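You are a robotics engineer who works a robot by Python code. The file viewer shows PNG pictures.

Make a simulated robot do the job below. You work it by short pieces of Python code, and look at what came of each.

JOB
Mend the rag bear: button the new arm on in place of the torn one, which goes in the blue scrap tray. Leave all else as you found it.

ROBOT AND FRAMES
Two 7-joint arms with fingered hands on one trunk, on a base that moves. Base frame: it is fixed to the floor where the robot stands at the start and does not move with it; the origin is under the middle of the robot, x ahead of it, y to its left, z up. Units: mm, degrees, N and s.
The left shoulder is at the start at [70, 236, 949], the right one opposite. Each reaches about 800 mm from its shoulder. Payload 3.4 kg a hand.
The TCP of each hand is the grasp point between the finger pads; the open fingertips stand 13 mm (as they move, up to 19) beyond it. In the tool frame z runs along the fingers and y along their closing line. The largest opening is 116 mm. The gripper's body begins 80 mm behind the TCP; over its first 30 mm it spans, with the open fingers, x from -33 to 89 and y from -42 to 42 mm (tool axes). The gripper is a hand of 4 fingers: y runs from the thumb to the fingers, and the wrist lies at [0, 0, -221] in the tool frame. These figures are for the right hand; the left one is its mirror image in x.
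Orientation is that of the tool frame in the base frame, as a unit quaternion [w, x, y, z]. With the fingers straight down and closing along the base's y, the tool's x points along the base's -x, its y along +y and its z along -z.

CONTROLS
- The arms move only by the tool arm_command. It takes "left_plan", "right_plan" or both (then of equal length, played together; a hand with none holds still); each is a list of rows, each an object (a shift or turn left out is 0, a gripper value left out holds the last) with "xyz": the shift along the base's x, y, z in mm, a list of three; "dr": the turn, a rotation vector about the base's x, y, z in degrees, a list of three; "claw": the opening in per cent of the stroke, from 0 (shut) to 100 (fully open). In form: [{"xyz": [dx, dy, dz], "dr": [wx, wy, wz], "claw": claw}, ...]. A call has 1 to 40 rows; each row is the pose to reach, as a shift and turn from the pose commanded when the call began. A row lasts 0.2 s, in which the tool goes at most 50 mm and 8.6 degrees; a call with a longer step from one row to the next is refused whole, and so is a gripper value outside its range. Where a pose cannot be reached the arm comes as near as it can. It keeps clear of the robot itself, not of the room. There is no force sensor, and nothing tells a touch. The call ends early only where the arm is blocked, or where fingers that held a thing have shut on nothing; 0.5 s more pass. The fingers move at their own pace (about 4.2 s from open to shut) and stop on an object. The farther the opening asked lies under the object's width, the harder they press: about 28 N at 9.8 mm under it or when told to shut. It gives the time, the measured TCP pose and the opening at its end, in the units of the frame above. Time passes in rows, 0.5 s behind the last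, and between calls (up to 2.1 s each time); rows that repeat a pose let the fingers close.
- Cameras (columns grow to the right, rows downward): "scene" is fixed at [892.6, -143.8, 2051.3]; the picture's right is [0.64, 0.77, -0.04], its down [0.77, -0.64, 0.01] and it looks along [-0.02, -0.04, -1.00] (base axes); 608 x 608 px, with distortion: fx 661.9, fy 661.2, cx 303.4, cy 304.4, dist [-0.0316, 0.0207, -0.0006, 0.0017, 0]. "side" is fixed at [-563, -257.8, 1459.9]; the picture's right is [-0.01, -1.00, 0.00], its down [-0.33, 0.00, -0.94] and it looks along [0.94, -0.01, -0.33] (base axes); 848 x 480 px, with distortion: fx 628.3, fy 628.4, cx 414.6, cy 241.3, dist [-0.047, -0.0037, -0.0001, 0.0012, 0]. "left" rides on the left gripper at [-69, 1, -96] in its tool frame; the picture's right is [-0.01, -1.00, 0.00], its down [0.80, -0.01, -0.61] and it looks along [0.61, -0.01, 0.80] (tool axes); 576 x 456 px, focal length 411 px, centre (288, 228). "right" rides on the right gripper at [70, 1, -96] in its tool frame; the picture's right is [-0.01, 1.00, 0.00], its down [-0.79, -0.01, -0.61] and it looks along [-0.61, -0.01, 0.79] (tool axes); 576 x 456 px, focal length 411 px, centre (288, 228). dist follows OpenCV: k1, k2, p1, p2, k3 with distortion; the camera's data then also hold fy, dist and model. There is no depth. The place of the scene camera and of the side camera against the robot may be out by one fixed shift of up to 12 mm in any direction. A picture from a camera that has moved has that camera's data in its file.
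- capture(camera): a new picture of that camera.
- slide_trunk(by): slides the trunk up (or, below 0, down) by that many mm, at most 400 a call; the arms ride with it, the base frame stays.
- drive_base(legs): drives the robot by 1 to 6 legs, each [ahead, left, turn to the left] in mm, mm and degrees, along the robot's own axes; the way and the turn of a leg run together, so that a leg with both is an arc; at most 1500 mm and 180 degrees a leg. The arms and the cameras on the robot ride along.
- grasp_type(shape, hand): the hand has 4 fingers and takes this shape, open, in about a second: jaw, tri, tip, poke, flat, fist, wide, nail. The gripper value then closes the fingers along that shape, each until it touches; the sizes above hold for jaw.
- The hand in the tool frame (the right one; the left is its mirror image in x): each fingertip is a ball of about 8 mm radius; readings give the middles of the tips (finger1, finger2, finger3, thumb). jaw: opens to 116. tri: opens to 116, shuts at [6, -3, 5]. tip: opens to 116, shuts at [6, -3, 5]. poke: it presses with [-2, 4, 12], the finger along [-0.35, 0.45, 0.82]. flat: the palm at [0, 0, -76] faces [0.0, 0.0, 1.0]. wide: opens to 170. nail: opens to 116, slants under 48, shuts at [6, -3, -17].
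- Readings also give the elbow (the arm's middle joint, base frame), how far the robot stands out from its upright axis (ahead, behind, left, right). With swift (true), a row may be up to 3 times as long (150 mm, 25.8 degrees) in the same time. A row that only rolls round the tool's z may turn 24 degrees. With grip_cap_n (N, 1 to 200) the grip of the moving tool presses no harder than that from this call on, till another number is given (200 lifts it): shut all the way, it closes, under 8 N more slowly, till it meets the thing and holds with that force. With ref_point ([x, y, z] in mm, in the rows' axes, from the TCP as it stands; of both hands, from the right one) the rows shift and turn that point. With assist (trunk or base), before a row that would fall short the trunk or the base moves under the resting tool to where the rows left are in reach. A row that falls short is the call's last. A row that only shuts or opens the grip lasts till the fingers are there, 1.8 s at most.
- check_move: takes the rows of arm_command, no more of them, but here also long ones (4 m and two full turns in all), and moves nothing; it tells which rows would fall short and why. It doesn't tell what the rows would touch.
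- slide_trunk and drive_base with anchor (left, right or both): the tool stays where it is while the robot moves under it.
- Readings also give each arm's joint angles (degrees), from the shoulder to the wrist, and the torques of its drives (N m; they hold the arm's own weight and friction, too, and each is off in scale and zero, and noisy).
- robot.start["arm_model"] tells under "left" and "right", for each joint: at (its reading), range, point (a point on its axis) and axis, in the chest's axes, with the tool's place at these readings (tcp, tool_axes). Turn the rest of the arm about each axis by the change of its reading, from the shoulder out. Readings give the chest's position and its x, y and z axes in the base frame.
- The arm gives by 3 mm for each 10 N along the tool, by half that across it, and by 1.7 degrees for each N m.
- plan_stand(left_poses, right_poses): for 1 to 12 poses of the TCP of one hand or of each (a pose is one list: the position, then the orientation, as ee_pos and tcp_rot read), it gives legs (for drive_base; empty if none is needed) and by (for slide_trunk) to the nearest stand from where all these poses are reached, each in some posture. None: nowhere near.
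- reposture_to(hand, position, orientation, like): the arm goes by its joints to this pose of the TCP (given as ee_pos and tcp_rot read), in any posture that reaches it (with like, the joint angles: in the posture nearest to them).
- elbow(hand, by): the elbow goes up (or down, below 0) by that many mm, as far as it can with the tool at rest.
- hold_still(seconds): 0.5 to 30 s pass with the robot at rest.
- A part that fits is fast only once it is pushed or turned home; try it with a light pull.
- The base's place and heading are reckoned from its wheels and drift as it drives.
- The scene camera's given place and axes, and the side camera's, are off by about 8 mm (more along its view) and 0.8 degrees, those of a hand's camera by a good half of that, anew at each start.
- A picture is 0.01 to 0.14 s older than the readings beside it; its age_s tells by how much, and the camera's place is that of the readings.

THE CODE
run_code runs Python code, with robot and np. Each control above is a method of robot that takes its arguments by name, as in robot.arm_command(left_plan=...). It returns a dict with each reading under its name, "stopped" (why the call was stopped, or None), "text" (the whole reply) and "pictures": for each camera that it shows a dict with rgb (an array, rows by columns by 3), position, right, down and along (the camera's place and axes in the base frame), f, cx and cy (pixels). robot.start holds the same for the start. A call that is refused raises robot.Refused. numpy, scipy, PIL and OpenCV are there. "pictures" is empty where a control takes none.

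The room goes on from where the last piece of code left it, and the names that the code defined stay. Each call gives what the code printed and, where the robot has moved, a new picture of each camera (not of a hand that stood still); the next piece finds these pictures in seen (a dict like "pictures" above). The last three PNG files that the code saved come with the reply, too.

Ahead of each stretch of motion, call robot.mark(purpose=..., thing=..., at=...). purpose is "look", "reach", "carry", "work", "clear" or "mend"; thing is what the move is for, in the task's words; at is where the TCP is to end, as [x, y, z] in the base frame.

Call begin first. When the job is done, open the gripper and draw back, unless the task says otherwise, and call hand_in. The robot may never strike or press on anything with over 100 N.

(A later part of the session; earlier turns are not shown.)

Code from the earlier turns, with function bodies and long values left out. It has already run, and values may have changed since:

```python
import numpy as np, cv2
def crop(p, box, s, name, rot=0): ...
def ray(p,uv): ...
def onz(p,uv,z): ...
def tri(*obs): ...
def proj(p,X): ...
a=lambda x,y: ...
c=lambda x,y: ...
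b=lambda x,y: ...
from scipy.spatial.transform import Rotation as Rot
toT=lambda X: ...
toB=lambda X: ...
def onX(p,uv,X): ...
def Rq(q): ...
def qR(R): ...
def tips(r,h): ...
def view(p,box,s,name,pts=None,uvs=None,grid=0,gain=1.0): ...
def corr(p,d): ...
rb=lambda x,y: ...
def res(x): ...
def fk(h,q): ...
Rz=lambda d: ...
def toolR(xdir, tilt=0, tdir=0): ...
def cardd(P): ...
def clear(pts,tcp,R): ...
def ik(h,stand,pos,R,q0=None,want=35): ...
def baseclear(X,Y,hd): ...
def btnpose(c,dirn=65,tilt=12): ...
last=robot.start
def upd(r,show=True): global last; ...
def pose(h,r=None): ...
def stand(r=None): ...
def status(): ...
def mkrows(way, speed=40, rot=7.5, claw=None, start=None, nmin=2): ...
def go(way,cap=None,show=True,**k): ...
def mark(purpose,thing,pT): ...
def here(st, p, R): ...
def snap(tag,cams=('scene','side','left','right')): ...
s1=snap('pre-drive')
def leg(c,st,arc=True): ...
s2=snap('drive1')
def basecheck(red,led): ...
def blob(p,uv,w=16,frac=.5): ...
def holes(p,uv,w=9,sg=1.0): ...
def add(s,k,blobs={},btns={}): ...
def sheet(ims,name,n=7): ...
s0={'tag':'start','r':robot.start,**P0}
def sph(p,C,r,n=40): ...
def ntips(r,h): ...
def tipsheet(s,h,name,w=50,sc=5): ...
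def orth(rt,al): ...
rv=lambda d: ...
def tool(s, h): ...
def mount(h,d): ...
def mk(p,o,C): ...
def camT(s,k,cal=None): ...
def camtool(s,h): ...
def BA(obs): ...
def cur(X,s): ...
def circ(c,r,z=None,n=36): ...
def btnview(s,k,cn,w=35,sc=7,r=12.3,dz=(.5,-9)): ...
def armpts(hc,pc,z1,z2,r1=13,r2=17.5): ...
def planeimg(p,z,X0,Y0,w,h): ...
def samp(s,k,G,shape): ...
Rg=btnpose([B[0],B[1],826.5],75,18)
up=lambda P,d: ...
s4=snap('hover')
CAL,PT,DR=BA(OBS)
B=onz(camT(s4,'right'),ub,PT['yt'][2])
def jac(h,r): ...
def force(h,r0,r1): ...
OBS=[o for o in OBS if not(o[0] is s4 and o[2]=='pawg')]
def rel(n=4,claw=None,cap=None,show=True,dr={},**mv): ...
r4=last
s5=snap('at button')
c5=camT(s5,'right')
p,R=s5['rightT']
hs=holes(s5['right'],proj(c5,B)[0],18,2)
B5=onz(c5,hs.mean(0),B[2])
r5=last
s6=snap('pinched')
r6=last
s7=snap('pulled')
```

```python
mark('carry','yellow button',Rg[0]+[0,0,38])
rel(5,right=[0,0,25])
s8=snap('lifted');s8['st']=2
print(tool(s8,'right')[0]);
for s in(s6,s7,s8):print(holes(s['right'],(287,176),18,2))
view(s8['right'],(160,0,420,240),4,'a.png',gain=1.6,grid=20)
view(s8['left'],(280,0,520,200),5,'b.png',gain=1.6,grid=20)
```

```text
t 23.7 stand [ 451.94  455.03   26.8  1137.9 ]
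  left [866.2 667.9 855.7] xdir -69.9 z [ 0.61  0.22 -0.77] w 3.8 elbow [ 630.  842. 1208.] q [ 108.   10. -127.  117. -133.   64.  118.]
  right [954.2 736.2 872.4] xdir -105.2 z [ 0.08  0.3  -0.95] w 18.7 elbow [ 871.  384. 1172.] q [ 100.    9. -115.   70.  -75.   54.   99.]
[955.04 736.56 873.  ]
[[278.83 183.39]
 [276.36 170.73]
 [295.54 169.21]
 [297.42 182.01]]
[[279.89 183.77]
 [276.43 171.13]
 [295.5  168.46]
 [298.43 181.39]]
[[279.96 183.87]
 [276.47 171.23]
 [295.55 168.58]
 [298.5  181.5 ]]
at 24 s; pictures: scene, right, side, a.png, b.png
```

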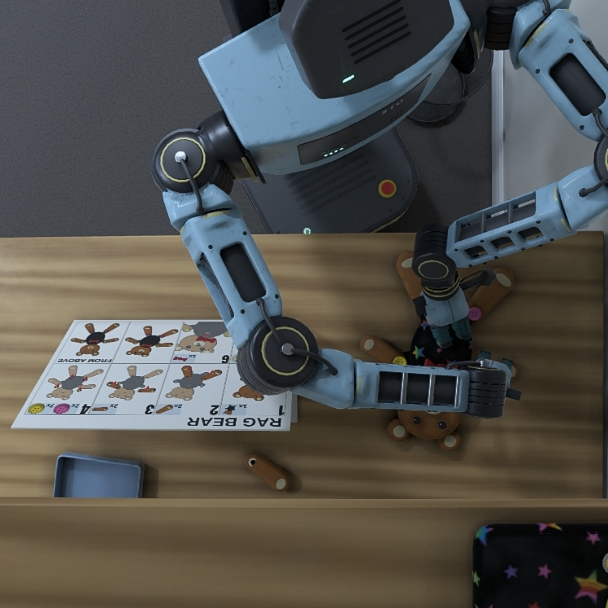

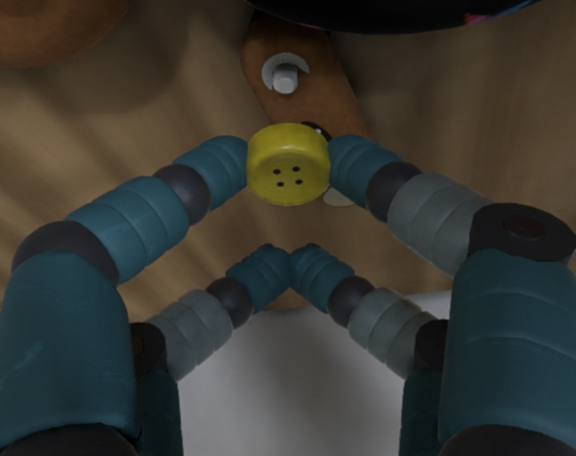

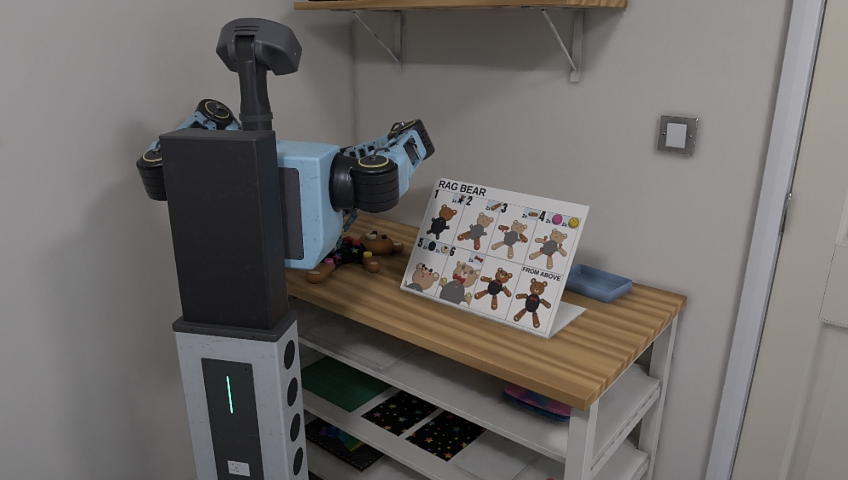

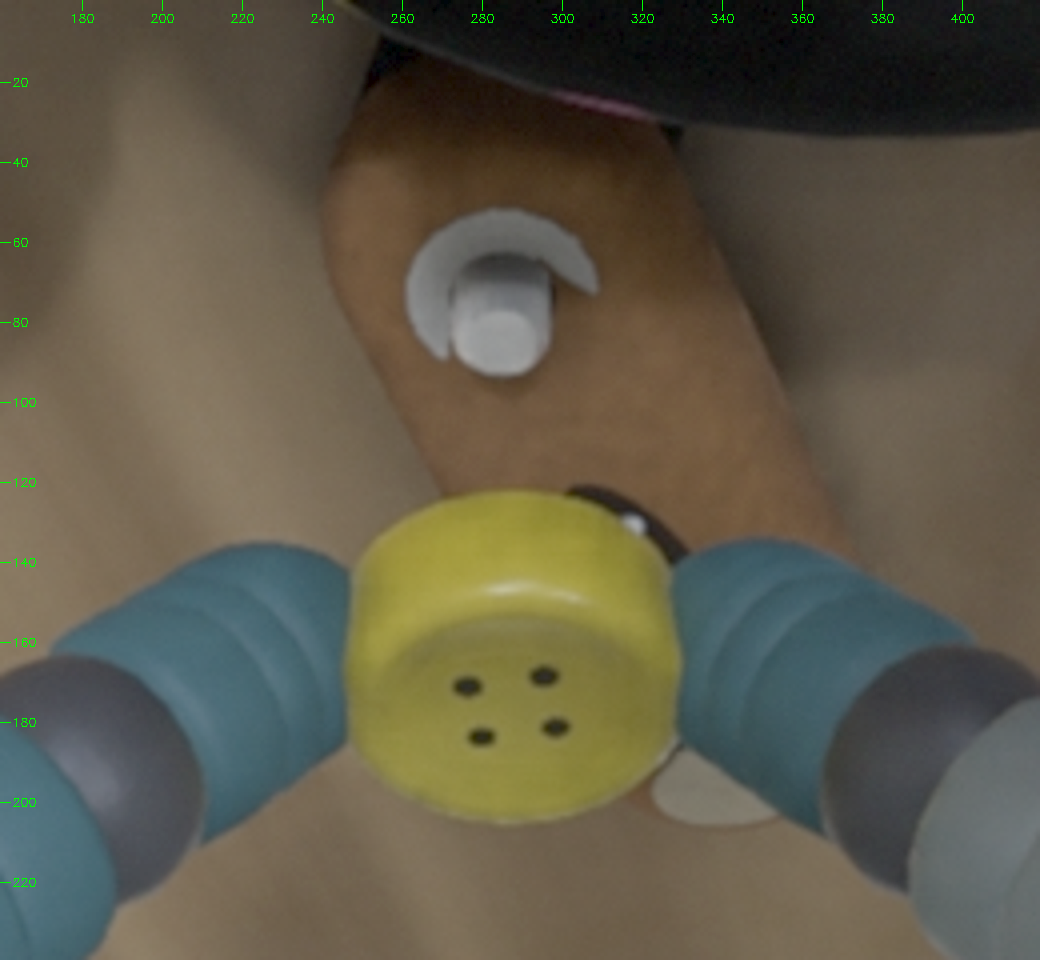

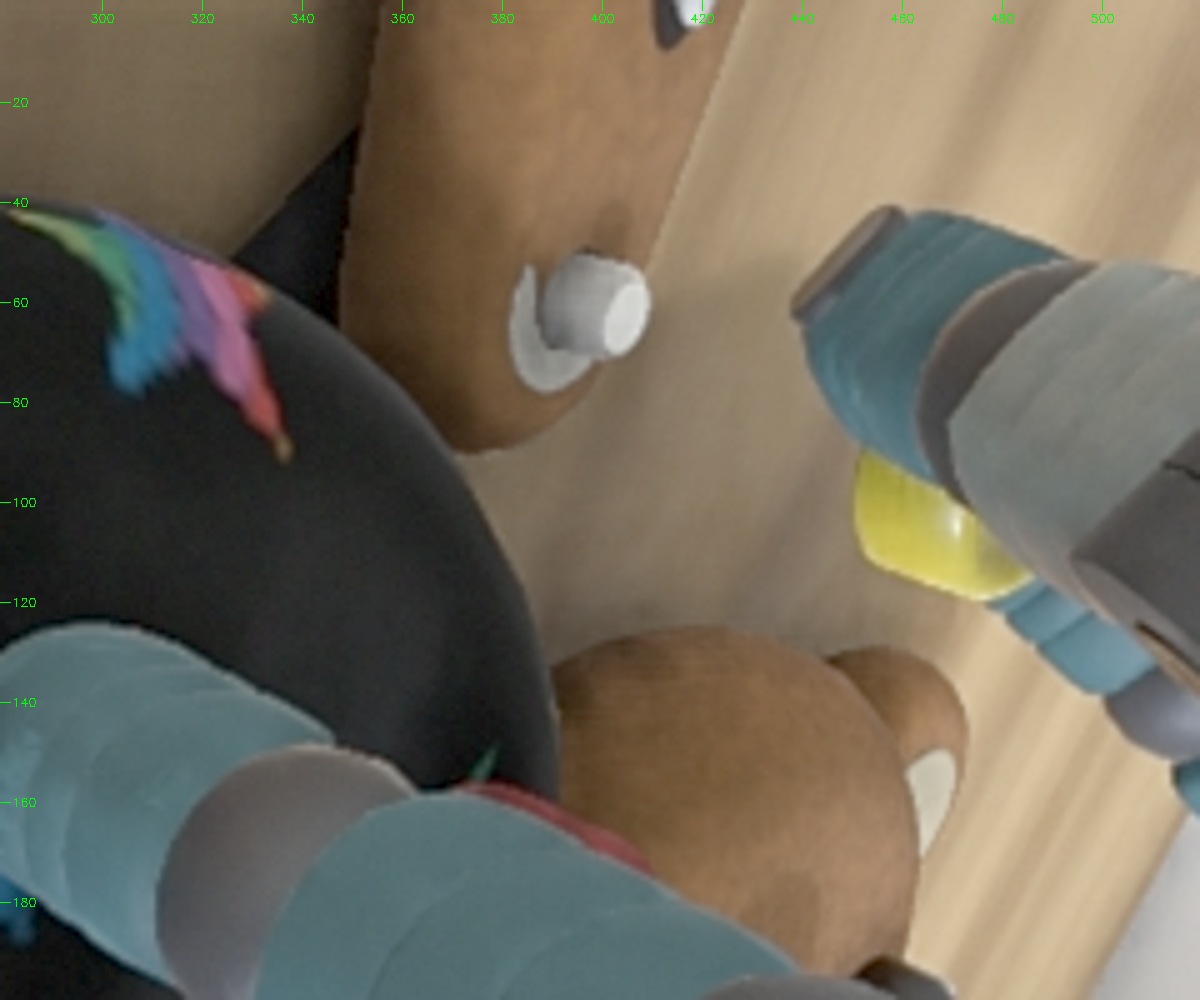

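```python
post,e=tri((camT(s8,'right'),(285,84.5)),(camT(s8,'left'),(404.7,62)));print('post top',post,e)
ey,e=tri((camT(s8,'right'),(285,73)),(camT(s8,'left'),(391.5,61)));print('eyelet',ey,e)
pw=onz(camT(s7,'right'),blob(s7['right'],(351,238),30),826.5);print('paw',pw)
def handsph(p,R,h):
    sg=1 if h=='right' else -1
    L=[([0,0,-221],55),([0,0,-165],45),([0,18,-105],38),([0,-18,-105],38),([75*sg,0,-100],22),([-50*sg,0,-105],18)]+[([x,y*w,z],13) for x in(19,-19) for y in(1,-1) for w,z in((35,-70),(50,-40),(40,-15),(28,4))]
    return np.array([p+R@l[0] for l in L]),np.array([l[1] for l in L])
def rowposes(rows,h):
    p0,R0_=pose(h)
    if h+'_plan' not in rows:return [(p0,R0_)]*len(list(rows.values())[0])
    return [(p0+toT(w['xyz']),rv(toT(w['dr']))@R0_) for w in rows[h+'_plan']]
def handgap(rows):
    o=[]
    for l,r_ in zip(rowposes(rows,'left'),rowposes(rows,'right')):
        A,ra=handsph(*l,'left');Bq,rb_=handsph(*r_,'right');o.append((np.linalg.norm(A[:,None]-Bq,axis=2)-ra[:,None]-rb_).min())
    return np.round(o)
ax=(pw-post)*[1,1,0];ax/=np.linalg.norm(ax);ang=np.degrees(np.arctan2(ax[1],ax[0]));print(ang)
Lg=(np.r_[(post+35*ax)[:2],817.],toolR(ang+180))
Rpark=(np.array([900,540,985.]),Rg[1])
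way={'left':[(np.array([850,675,900.]),toolR(288,32,20)),(np.array([885,735,905.]),toolR(283,14,20)),up(Lg,45)],'right':[(np.array([950,650,945.]),Rg[1]),Rpark]}
rows=mkrows(way,speed=22);print(len(rows['left_plan']),handgap(rows),robot.check_move(**rows)['text'])
for h in('left','right'):
    q=last[h+'_joint angles']
    for P in rowposes(rows,h)[::3]+rowposes(rows,h)[-1:]:
        o=ik(h,stand(),*P,q,want=-100);q=o['q'];print(h,o['err'],o['elbow'],o['cl'])
```

```text
post top [951.96 721.82 826.61] [0.5426340020117981, 0.5426340020117781]
eyelet [951.65 721.1  820.44] [0.06426048279180913, 0.06426048279186586]
paw [938.56 794.36 826.5 ]
100.46844519087668
13 [  6.   4.   6.   0.  -1.  -0.  10.  20.  44.  68.  93. 115. 128.] every row is in reach
left fingertips at the last pose, as now bent (base frame): [[1217.0, 10.0, 858.0], [1199.0, -24.0, 858.0], [1211.0, -30.0, 856.0], [1227.0, 4.0, 856.0]]
right fingertips at the last pose, as now bent (base frame): [[1016.0, -143.0, 977.0], [1051.0, -132.0, 992.0], [1058.0, -141.0, 992.0], [1036.0, -171.0, 977.0]]
left 0.0 [ 624.  843. 1216.] [176.  71. 361.]
left 0.0 [ 601.  862. 1239.] [197.  52. 368.]
left 0.0 [ 591.  885. 1212.] [240.  29. 324.]
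left 0.0 [ 623.  860. 1177.] [261.  54. 309.]
left 0.0 [ 653.  816. 1142.] [269.  98. 325.]
left 0.0 [ 653.  816. 1142.] [269.  98. 325.]
right 0.0 [ 871.  378. 1175.] [100. 185. 242.]
right 0.0 [ 879.  334. 1202.] [104. 225. 214.]
right 0.0 [ 879.  275. 1227.] [114. 280. 190.]
right 0.0 [ 867.  213. 1238.] [ 90. 337. 184.]
right 0.0 [ 855.  173. 1236.] [ 84. 374. 192.]
right 0.0 [ 855.  173. 1236.] [ 84. 374. 192.]
at 24 s; pictures: scene, side
```

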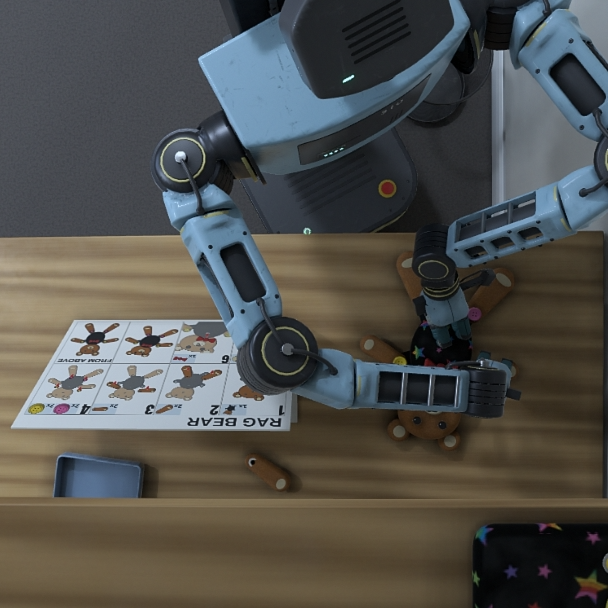

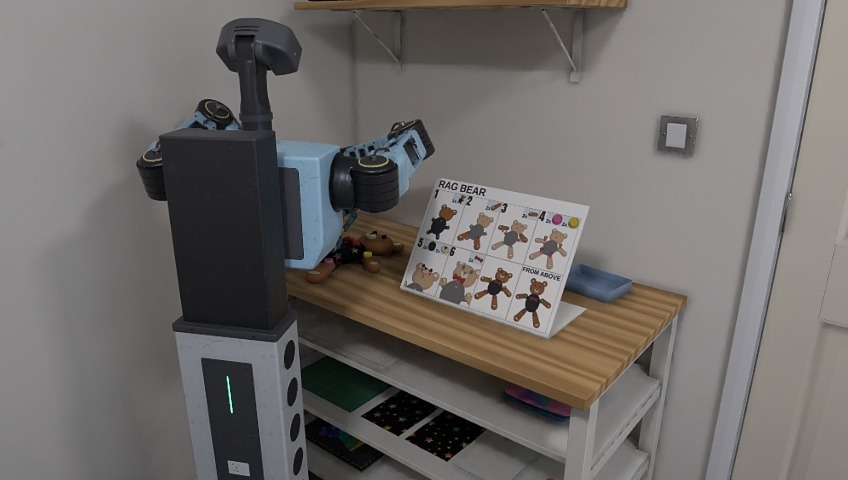

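```python
ang=98.5;ax=np.array([np.cos(np.radians(ang)),np.sin(np.radians(ang)),0])
Lg=(np.r_[(post+35*ax)[:2],817.],toolR(ang+180))
Rpark=(np.array([905,540,985.]),Rg[1])
way={'left':[(np.array([845,672,895.]),toolR(289,36,20)),(np.array([885,728,900.]),toolR(283,16,20)),up(Lg,45)],'right':[(np.array([972,655,945.]),Rg[1]),Rpark]}
rows=mkrows(way,speed=22);g=handgap(rows);print(g)
assert g.min()>=5
mark('reach','torn arm',up(Lg,45)[0])
go(way,speed=22,claw={'left':46})
s9=snap('over torn');s9['st']=2
view(camT(s9,'left'),(140,0,420,300),4,'a.png',pts=[post,ey,cur(PT['pawt'],s9)],gain=1.4,grid=20)
print(holes(s9['right'],(287,176),18,2))
```

```text
[ 11.  16.  22.  22.  19.  18.  30.  22.  38.  61.  86. 110. 127.]
t 27.7 stand [ 451.94  455.03   26.8  1138.5 ]
  left [947.6 757.9 859. ] xdir -81.7 z [-0.  0. -1.] w 53.5 elbow [ 657.  812. 1153.] q [  95.    4. -114.   51.  -70.   75.   25.]
  right [904.5 540.8 985.4] xdir -104.8 z [ 0.08  0.3  -0.95] w 18.8 elbow [ 852.  171. 1237.] q [ 125.   52. -116.  121.  -76.   64.  106.]
[[279.39 184.55]
 [275.57 172.04]
 [297.77 182.08]
 [294.57 169.33]]
at 28 s; pictures: scene, right, left, side, a.png
```

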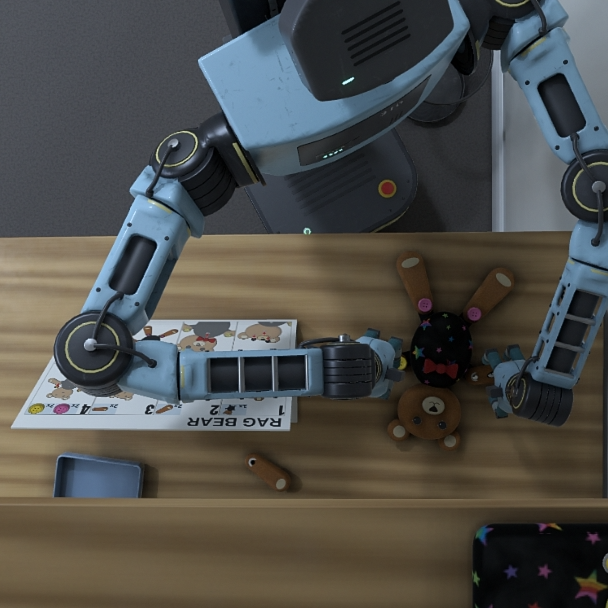

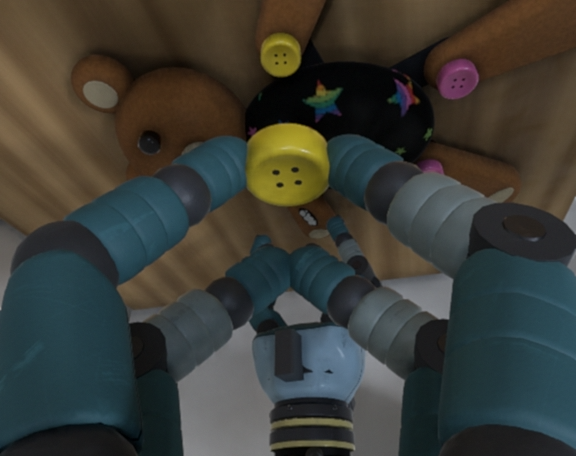

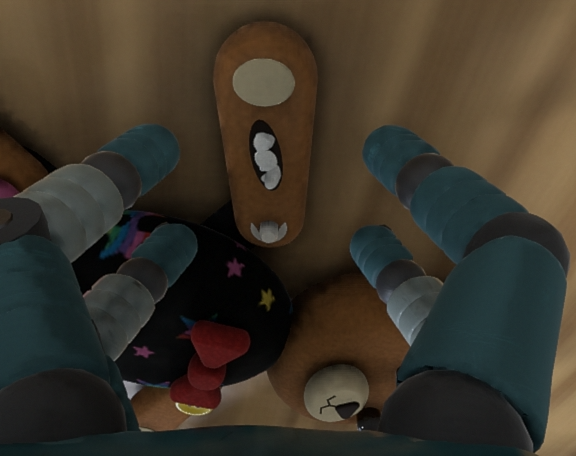

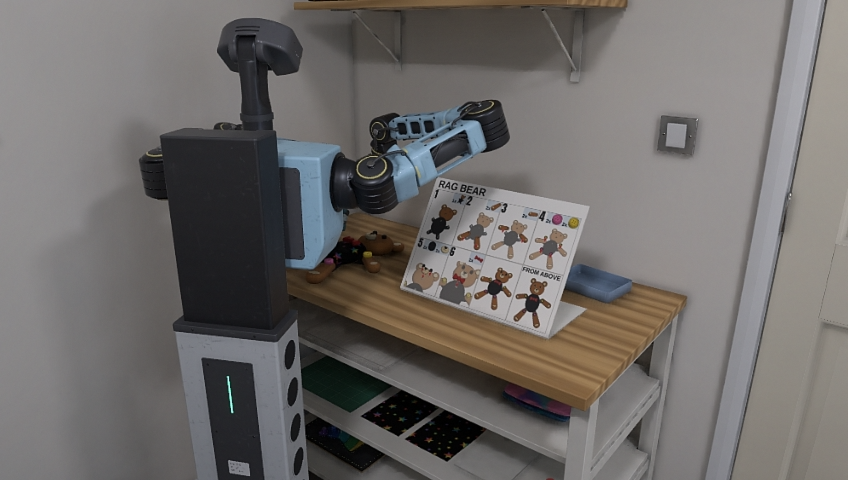

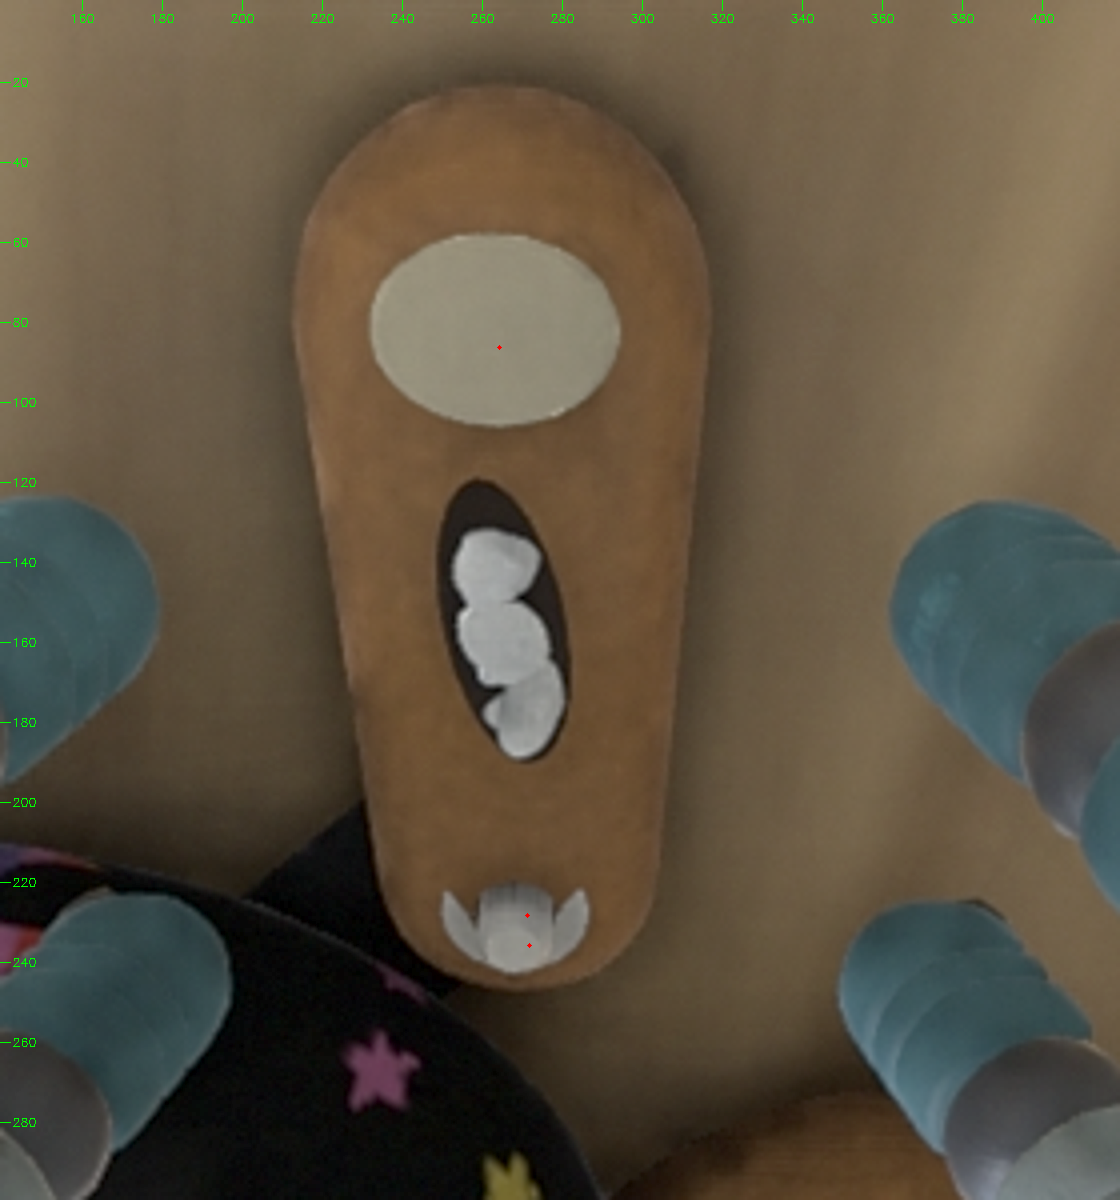

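```python
c9=camT(s9,'left');p9,R9=s9['leftT']
po=onz(c9,(268.3,236.7),827);pw=onz(c9,(263.3,82.5),826.3);print(po,pw,np.linalg.norm(po-pw))
ax=(pw-po)*[1,1,0];ax/=np.linalg.norm(ax);ang=np.degrees(np.arctan2(ax[1],ax[0]))
tg=np.r_[(po+35*ax)[:2],817.];d=tg-p9;dr_=np.degrees(Rot.from_matrix(toolR(ang+180)@R9.T).as_rotvec());print(ang,d,dr_)
mark('reach','torn arm',tg)
rel(5,left=d,dr={'left':dr_})
s10=snap('at torn');s10['st']=2
r10=last
upd(robot.arm_command(left_plan=[{'claw':20}]*2,grip_cap_n=20))
s11=snap('gripped torn');s11['st']=2
print(last['left_fingertips'],last['right_fingertips'],force('left',r10,last),tool(s11,'left')[0])
sheet([view(s['left'],(160,80,390,340),3,None,gain=1.4,grid=20) for s in(s10,s11)],'a.png',2)
print(holes(s11['right'],(287,176),18,2))
```

```text
[950.54 721.45 827.  ] [940.75 786.54 826.3 ] 65.82008919446442
98.55730714707377 [ -3.27  -1.73 -42.44] [-0.07 -0.2   0.25]
t 29.3 stand [ 451.94  455.03   26.8  1138.5 ]
  left [945.  756.6 817.5] xdir -81.2 z [ 0. -0. -1.] w 53.5 elbow [ 655.  812. 1131.] q [  91.    3. -116.   50.  -72.   71.   25.]
  right [904.5 540.8 985.4] xdir -104.8 z [ 0.08  0.3  -0.95] w 18.8 elbow [ 852.  171. 1237.] q [ 125.   52. -116.  121.  -76.   64.  106.]
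t 30.9 stand [ 451.94  455.03   26.8  1138.5 ]
  left [945.  756.6 817.6] xdir -81.2 z [ 0. -0. -1.] w 29.7 elbow [ 655.  812. 1131.] q [  91.    3. -116.   50.  -72.   71.   25.]
  right [904.6 540.8 985.4] xdir -104.8 z [ 0.08  0.3  -0.95] w 18.8 elbow [ 852.  171. 1237.] q [ 125.   52. -116.  121.  -76.   64.  106.]
[[-19.4, 23.9, 4.2], [18.2, 21.6, 3.1], [18.2, -19.9, 4.0], [-18.7, -21.2, 4.7]] [[19.9, 16.3, 4.6], [-19.2, 6.2, -0.2], [-18.5, -5.7, 0.0], [18.7, -16.9, 4.0]] [ 0.6   0.27 -0.28] [944.96 756.52 817.2 ]
[[279.42 184.54]
 [275.53 172.04]
 [297.77 182.05]
 [294.54 169.34]]
at 31 s; pictures: scene, left, side, a.png
```

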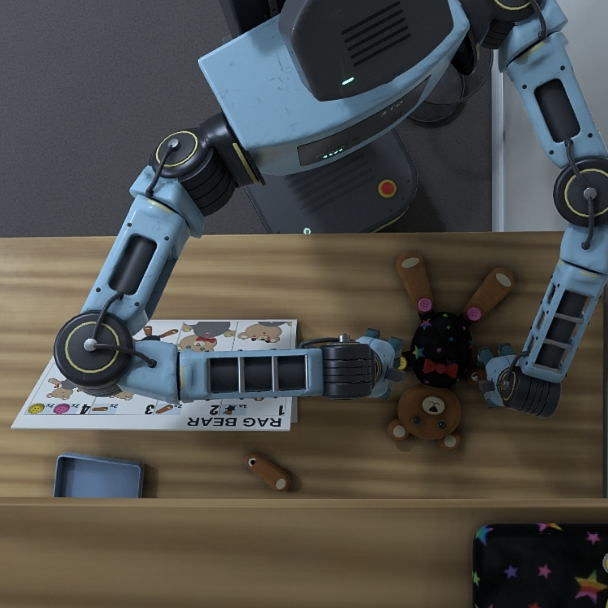

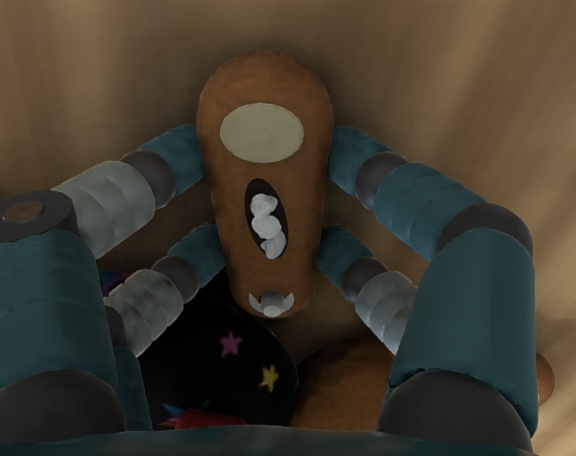

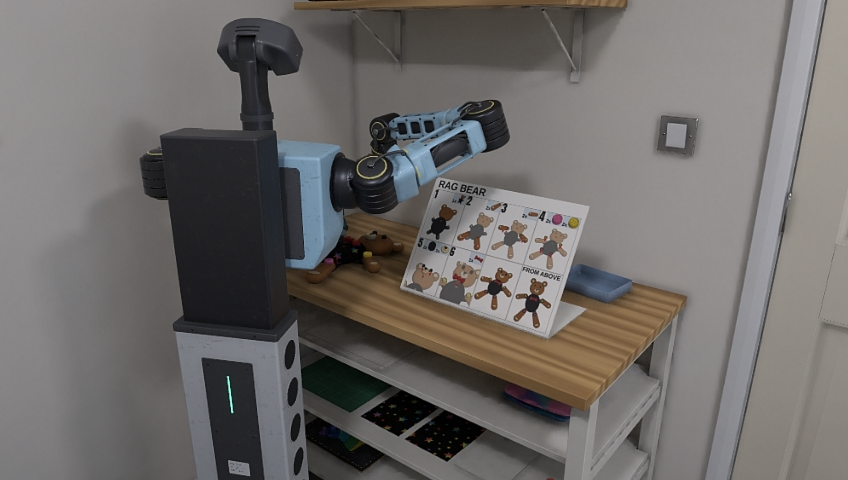

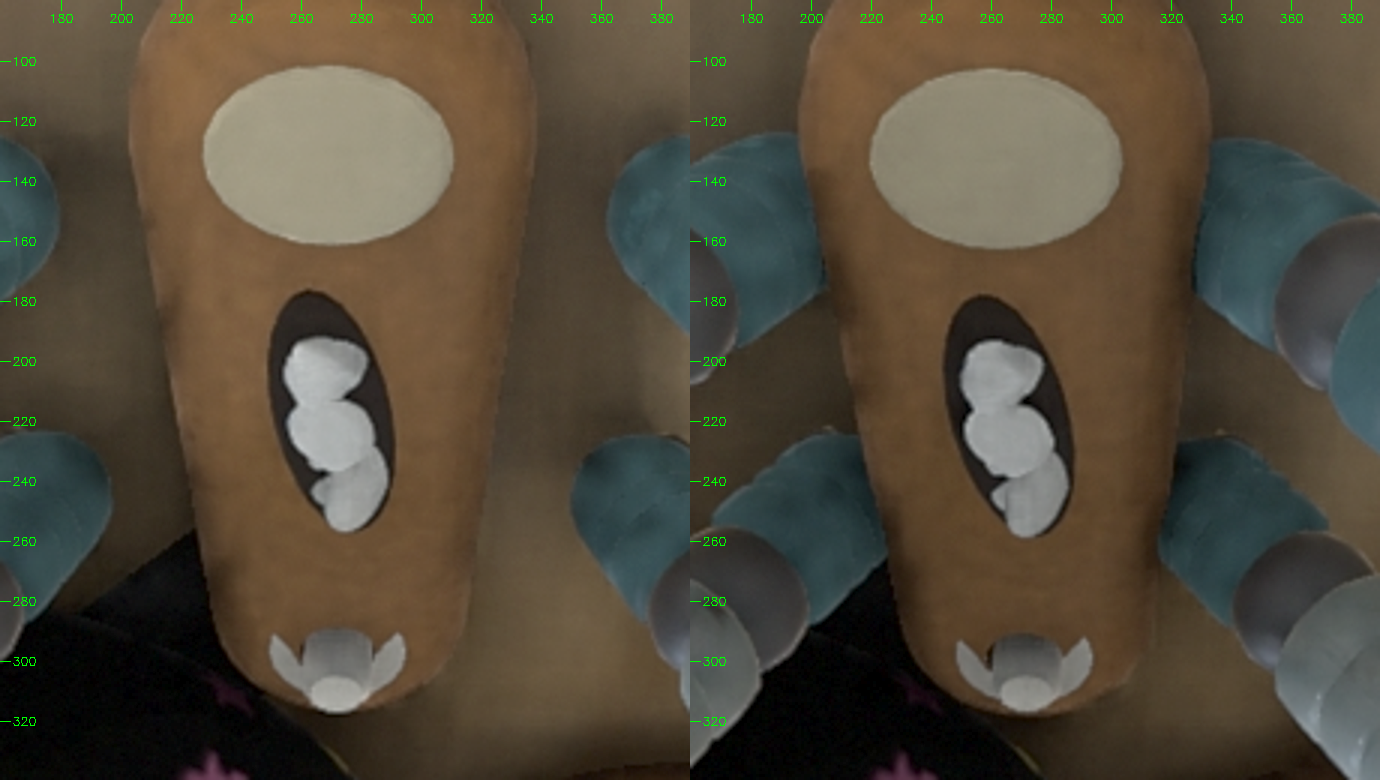

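```python
mark('work','torn arm',tg+[0,0,15])
rel(5,left=[0,0,15])
s12=snap('torn half');s12['st']=2
print(force('left',r10,last),tool(s12,'left')[0])
stars={'spink2':((234.5,268),(231,344)),'syel':((266.5,298),(268.5,378))}
SP={n:tri((c9,blob(s9['left'],u[0])),(camT(s11,'left'),blob(s11['left'],u[1],18)))[0] for n,u in stars.items()};print(SP)
sheet([view(camT(s,'left'),(160,160,390,420),3,None,pts=list(SP.values())+[po],gain=1.6,grid=20) for s in(s11,s12)],'a.png',2)
```

```text
t 32.5 stand [ 452.01  455.09   26.8  1138.5 ]
  left [943.8 755.4 832.1] xdir -81.2 z [ 0.  0. -1.] w 29.7 elbow [ 654.  819. 1141.] q [  93.    4. -115.   52.  -72.   72.   26.]
  right [904.7 540.8 985.4] xdir -104.8 z [ 0.08  0.3  -0.95] w 18.8 elbow [ 852.  171. 1237.] q [ 125.   52. -116.  121.  -76.   64.  106.]
[ 0.66 -0.05 -0.12] [944.2  755.68 832.47]
{'spink2': array([937.25, 701.22, 827.52]), 'syel': array([954.09, 686.32, 830.43])}
at 33 s; pictures: scene, left, side, a.png
```

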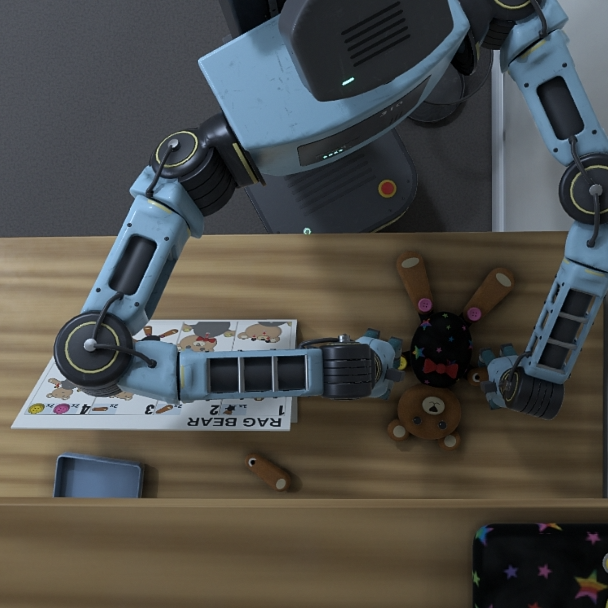

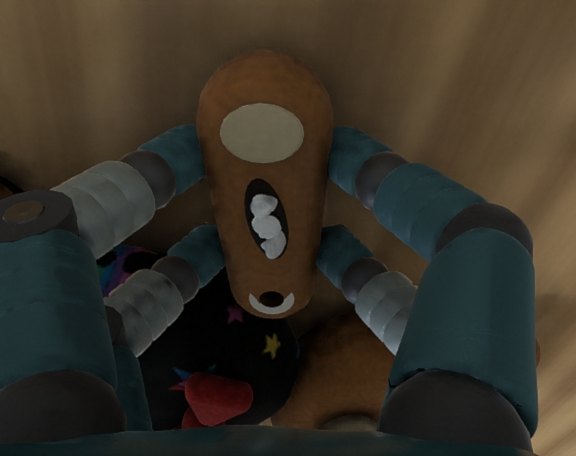

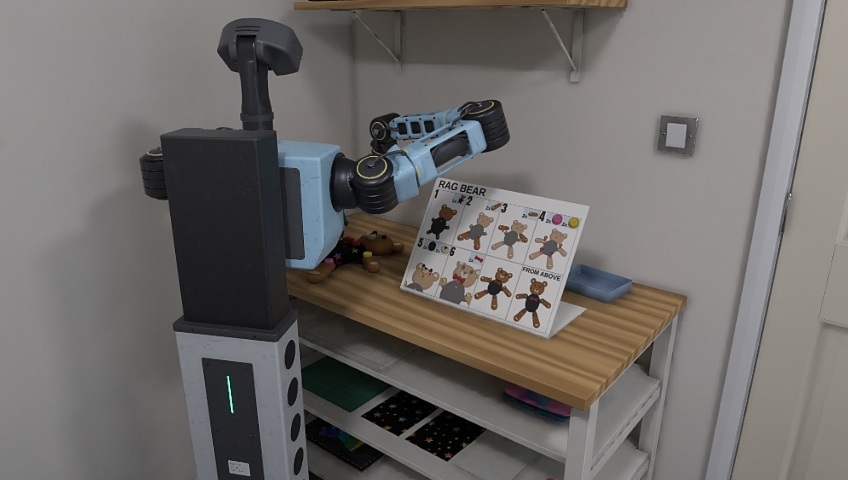

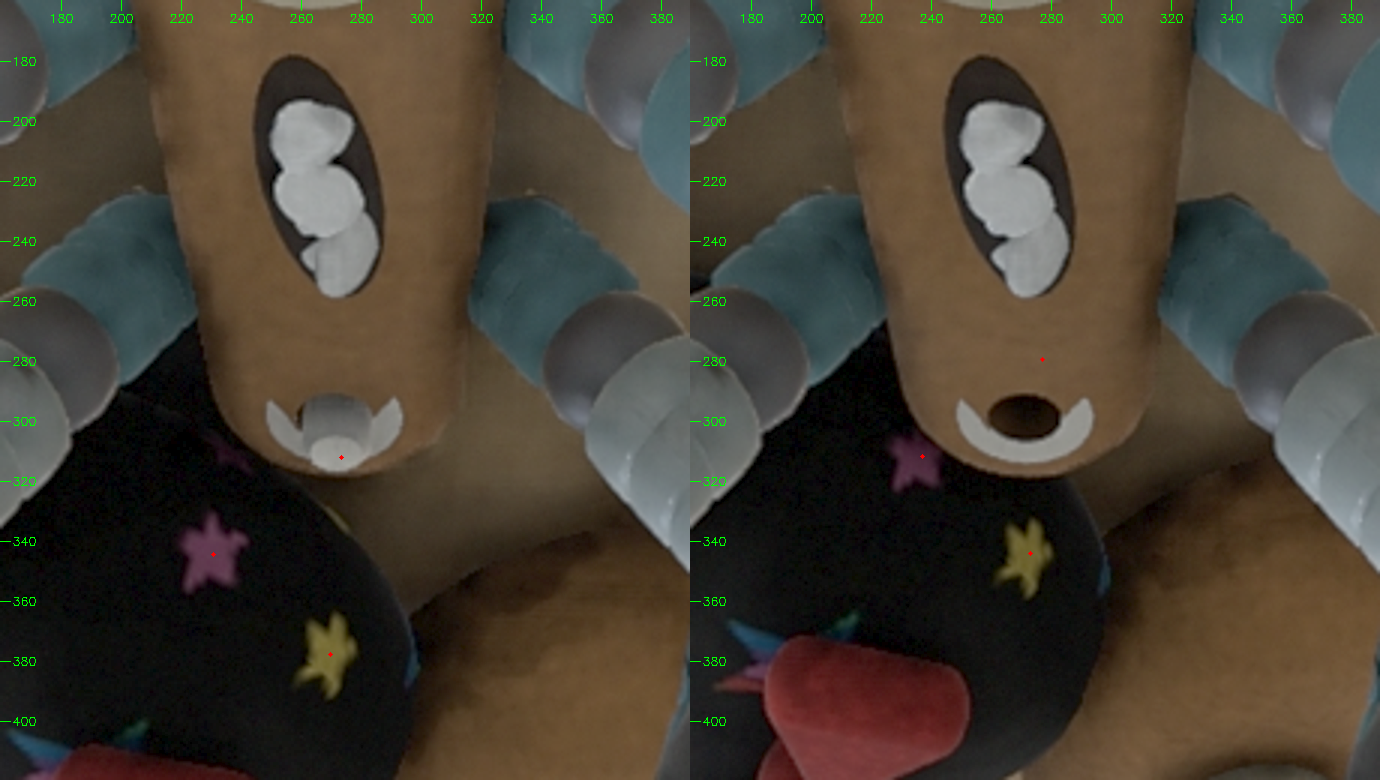

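```python
mark('carry','torn arm',tg+[0,0,33])
rel(4,left=[0,0,18])
s13=snap('torn clear');s13['st']=2
print(tool(s13,'left')[0])
ST,DT=camT(s0,'scene'),camT(s0,'side')
def onXT(p,uv,X):
    o,v=ray(p,uv);return o+v*(X-o[0])/v[0]
print('table far',onz(DT,(687,296),799.5),onz(DT,(358,212),799.5),onz(DT,(585,400),799.5))
for uv0,uv1 in [((575,70),(543,11)),((398,61),(354,12))]:
    w=onXT(DT,uv0,1280);o,v=ray(DT,uv1);print('bracket',w,o+v*(w[1]-o[1])/v[1])
print('shelf',onXT(DT,(567,6),975),onXT(DT,(294,9),975),onz(ST,(300,498),1500))
t1,e=tri((ST,b(1005,197)),(DT,c(1222,428)));print('tray',t1,e,onz(ST,b(682,155),t1[2]),onz(DT,c(1300,383),t1[2]),onz(DT,c(1118,330),t1[2]))
print('card TL',tri((ST,b(82,297)),(DT,(437.5,177.5))))
def outline(st,z,hx=140,hy=112,rr=110):
    P=[]
    for k,(sx,sy) in enumerate([(1,1),(-1,1),(-1,-1),(1,-1)]):
        for t in np.radians(np.linspace(90*k,90*k+90,7)):P.append([sx*hx+rr*np.cos(t),sy*hy+rr*np.sin(t),z])
    return np.array(P)@Rz(st[2]).T+[st[0],st[1],0]
view(camT(s2,'scene'),(180,60,420,250),5,'a.png',pts=outline(stand(s2['r'])-[4,0,0,0],190),gain=1.8)
view(camT(s1,'left'),(0,0,576,456),2,'b.png',pts=np.vstack([outline((445,0,-45),0),circ([300,-470,0],100),circ([670,-410,0],130)]),gain=1.3)
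```

```text
t 33.9 stand [ 451.94  455.03   26.8  1138.5 ]
  left [944.1 755.8 849.6] xdir -81.2 z [ 0. -0. -1.] w 29.7 elbow [ 652.  819. 1149.] q [  95.    5. -115.   53.  -71.   74.   27.]
  right [904.5 540.8 985.4] xdir -104.8 z [ 0.08  0.3  -0.95] w 18.8 elbow [ 852.  171. 1237.] q [ 125.   52. -116.  121.  -76.   64.  106.]
[944.56 755.14 849.39]
table far [1249.77 -189.37  799.5 ] [1260.47  954.36  799.5 ] [ 665.04 -184.91  799.5 ]
bracket [1280.    174.48 1326.16] [1088.02  174.48 1468.55]
bracket [1280.    776.93 1326.05] [1087.64  776.93 1471.52]
shelf [ 975.     59.84 1476.21] [ 975.    905.45 1480.75] [ 951.6   429.12 1500.  ]
tray [1081.97  -49.18  829.93] [1.70263553982367, 1.702635539823776] [1101.04  104.37  829.93] [1196.21  -62.13  829.93] [1211.02   86.8   829.93]
card TL (array([ 988.03,  396.61, 1061.57]), [0.0768486811065602, 0.07684868110653781])
at 34 s; pictures: scene, left, side, a.png, b.png
```

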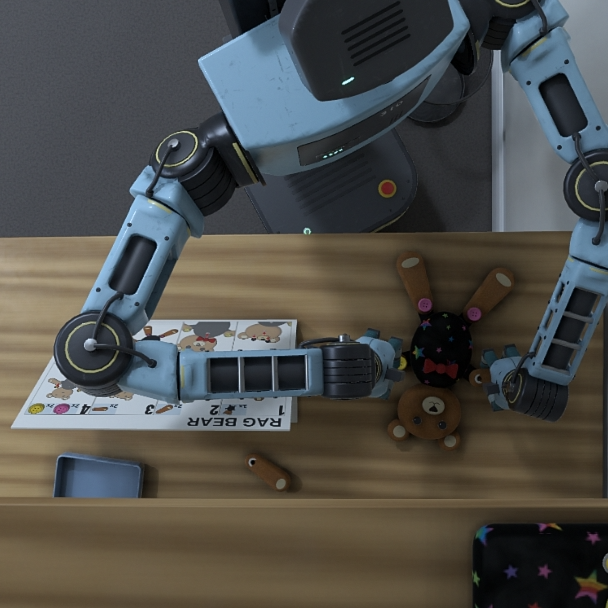

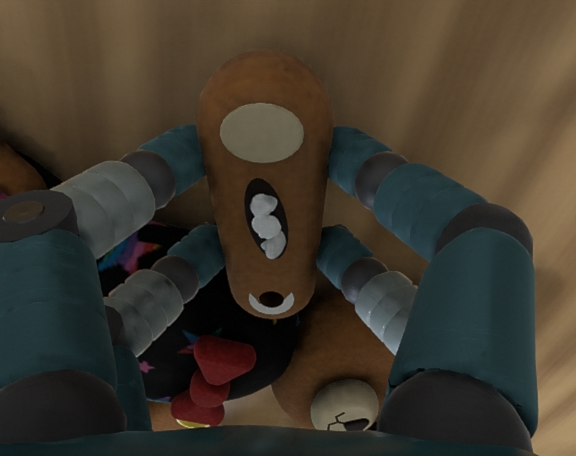

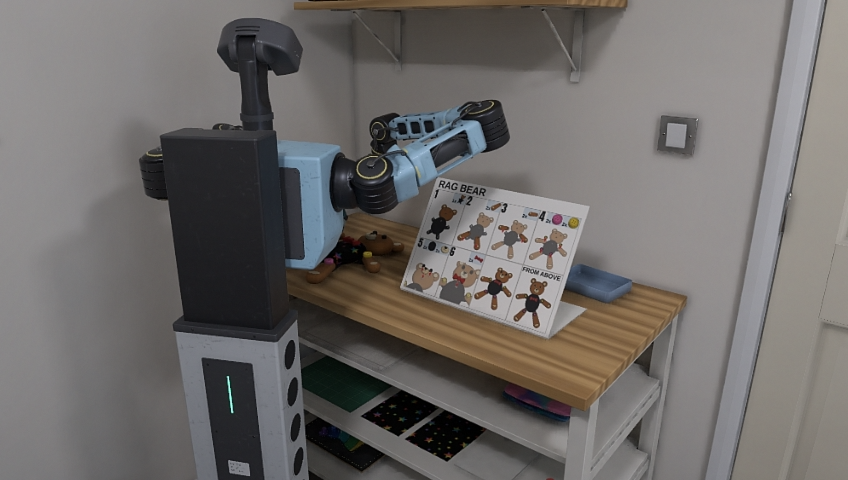

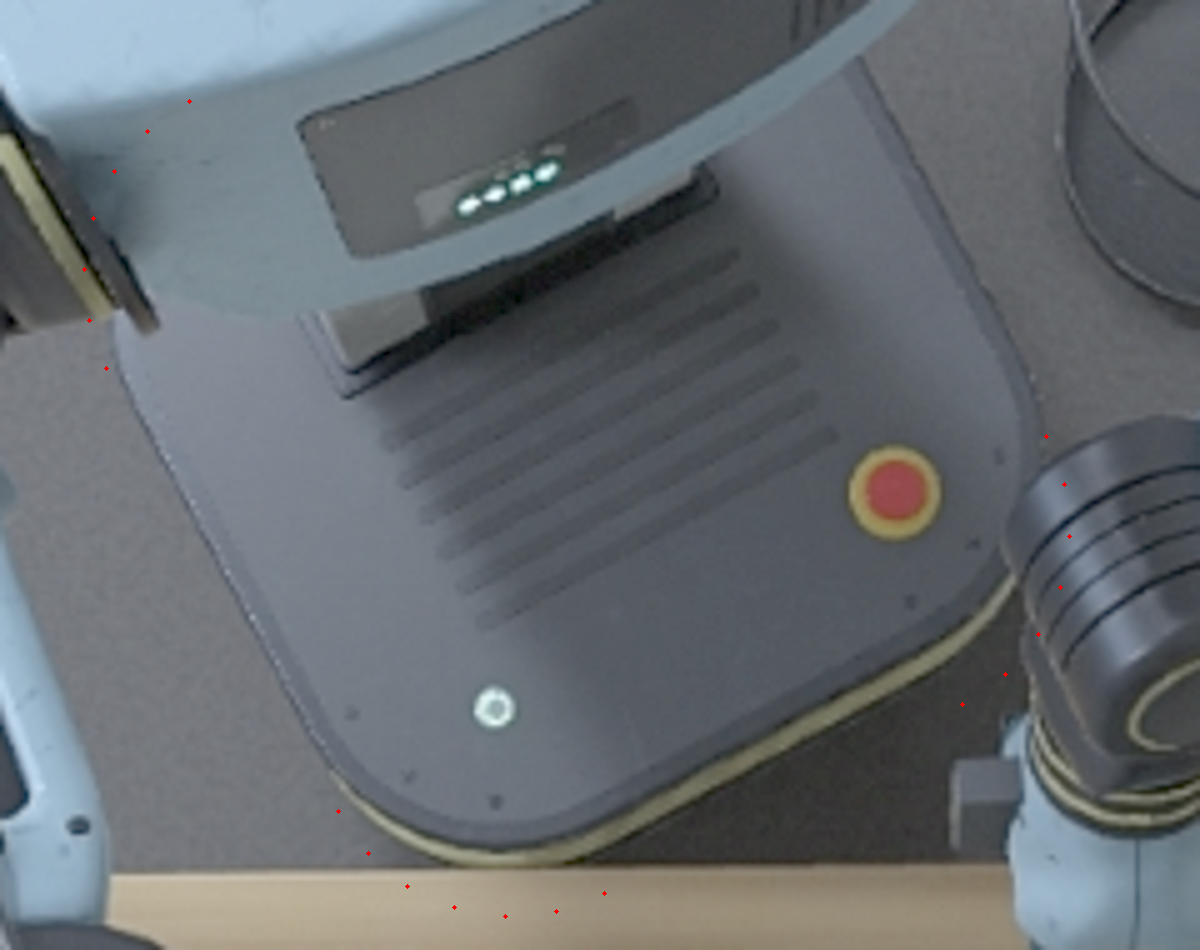

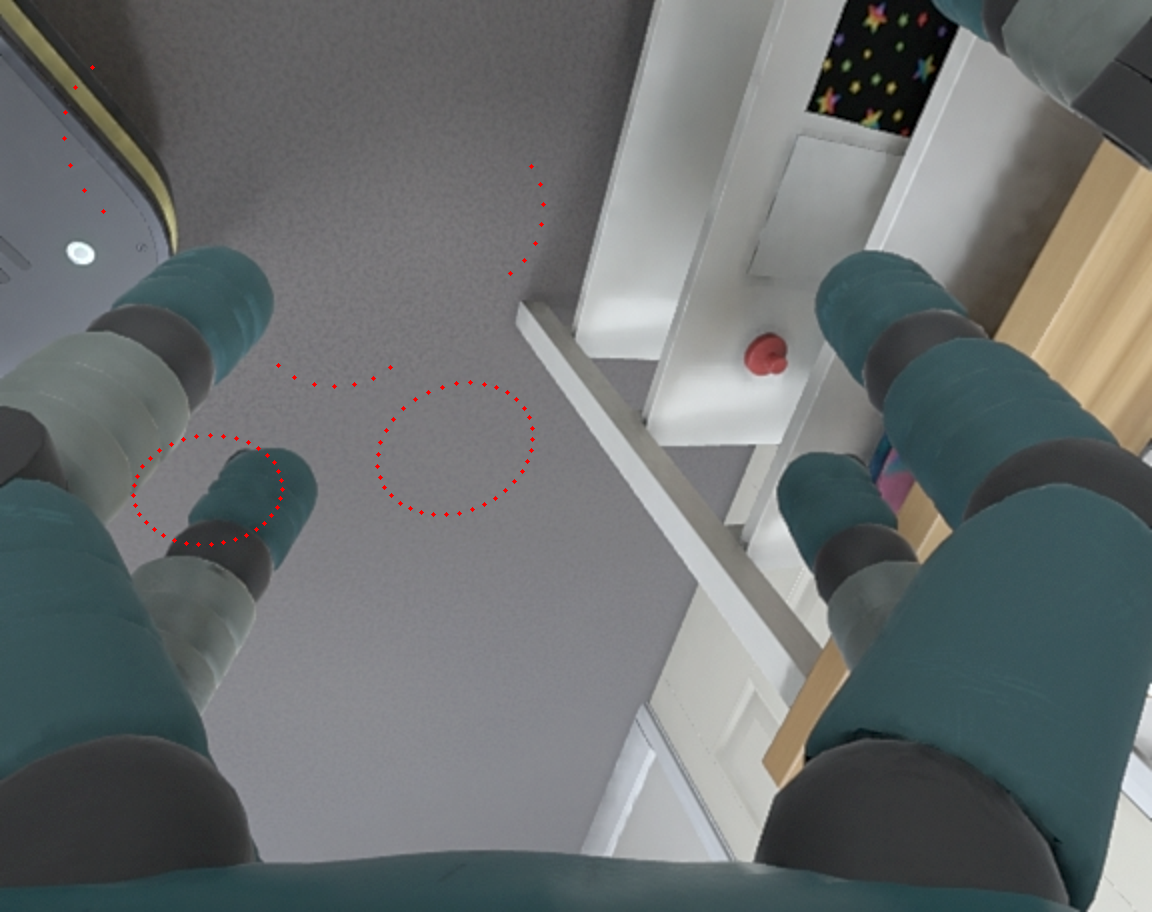

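```python
mark('carry','torn arm',[1148,21,822])
go({'left':[(np.array([935,745,970.]),pose('left')[1])]},speed=35,show=False)
upd(robot.slide_trunk(by=150))
upd(robot.drive_base(legs=[leg(stand(),(435,200,-20))]))
s14=snap('toward tray');s14['st']=3
print(holes(s14['right'],(287,176),18,2))
```

```text
t 37.9 stand [ 452.01  455.09   26.8  1286.6 ]
  left [ 934.9  744.9 1120.5] xdir -81.2 z [ 0. -0. -1.] w 29.8 elbow [ 638.  823. 1365.] q [ 108.    7. -111.   59.  -66.   84.   29.]
  right [ 905.   542.3 1135.7] xdir -104.8 z [ 0.08  0.3  -0.95] w 18.8 elbow [ 855.  174. 1388.] q [ 125.   51. -117.  121.  -76.   63.  106.]
t 41.3 stand [ 429.58  193.96  -21.4  1289.1 ]
  left [ 973.6   27.  1120. ] xdir -129.3 z [ 0. -0. -1.] w 29.8 elbow [ 832.  301. 1364.] q [ 108.    7. -111.   59.  -66.   84.   29.]
  right [ 801.   -86.8 1135.1] xdir -152.9 z [ 0.27  0.14 -0.95] w 18.8 elbow [ 495. -291. 1387.] q [ 125.   51. -117.  121.  -76.   63.  106.]
[[297.85 182.13]
 [279.47 184.63]
 [294.54 169.33]
 [275.46 172.03]]
at 41 s; pictures: scene, right, left, side
```

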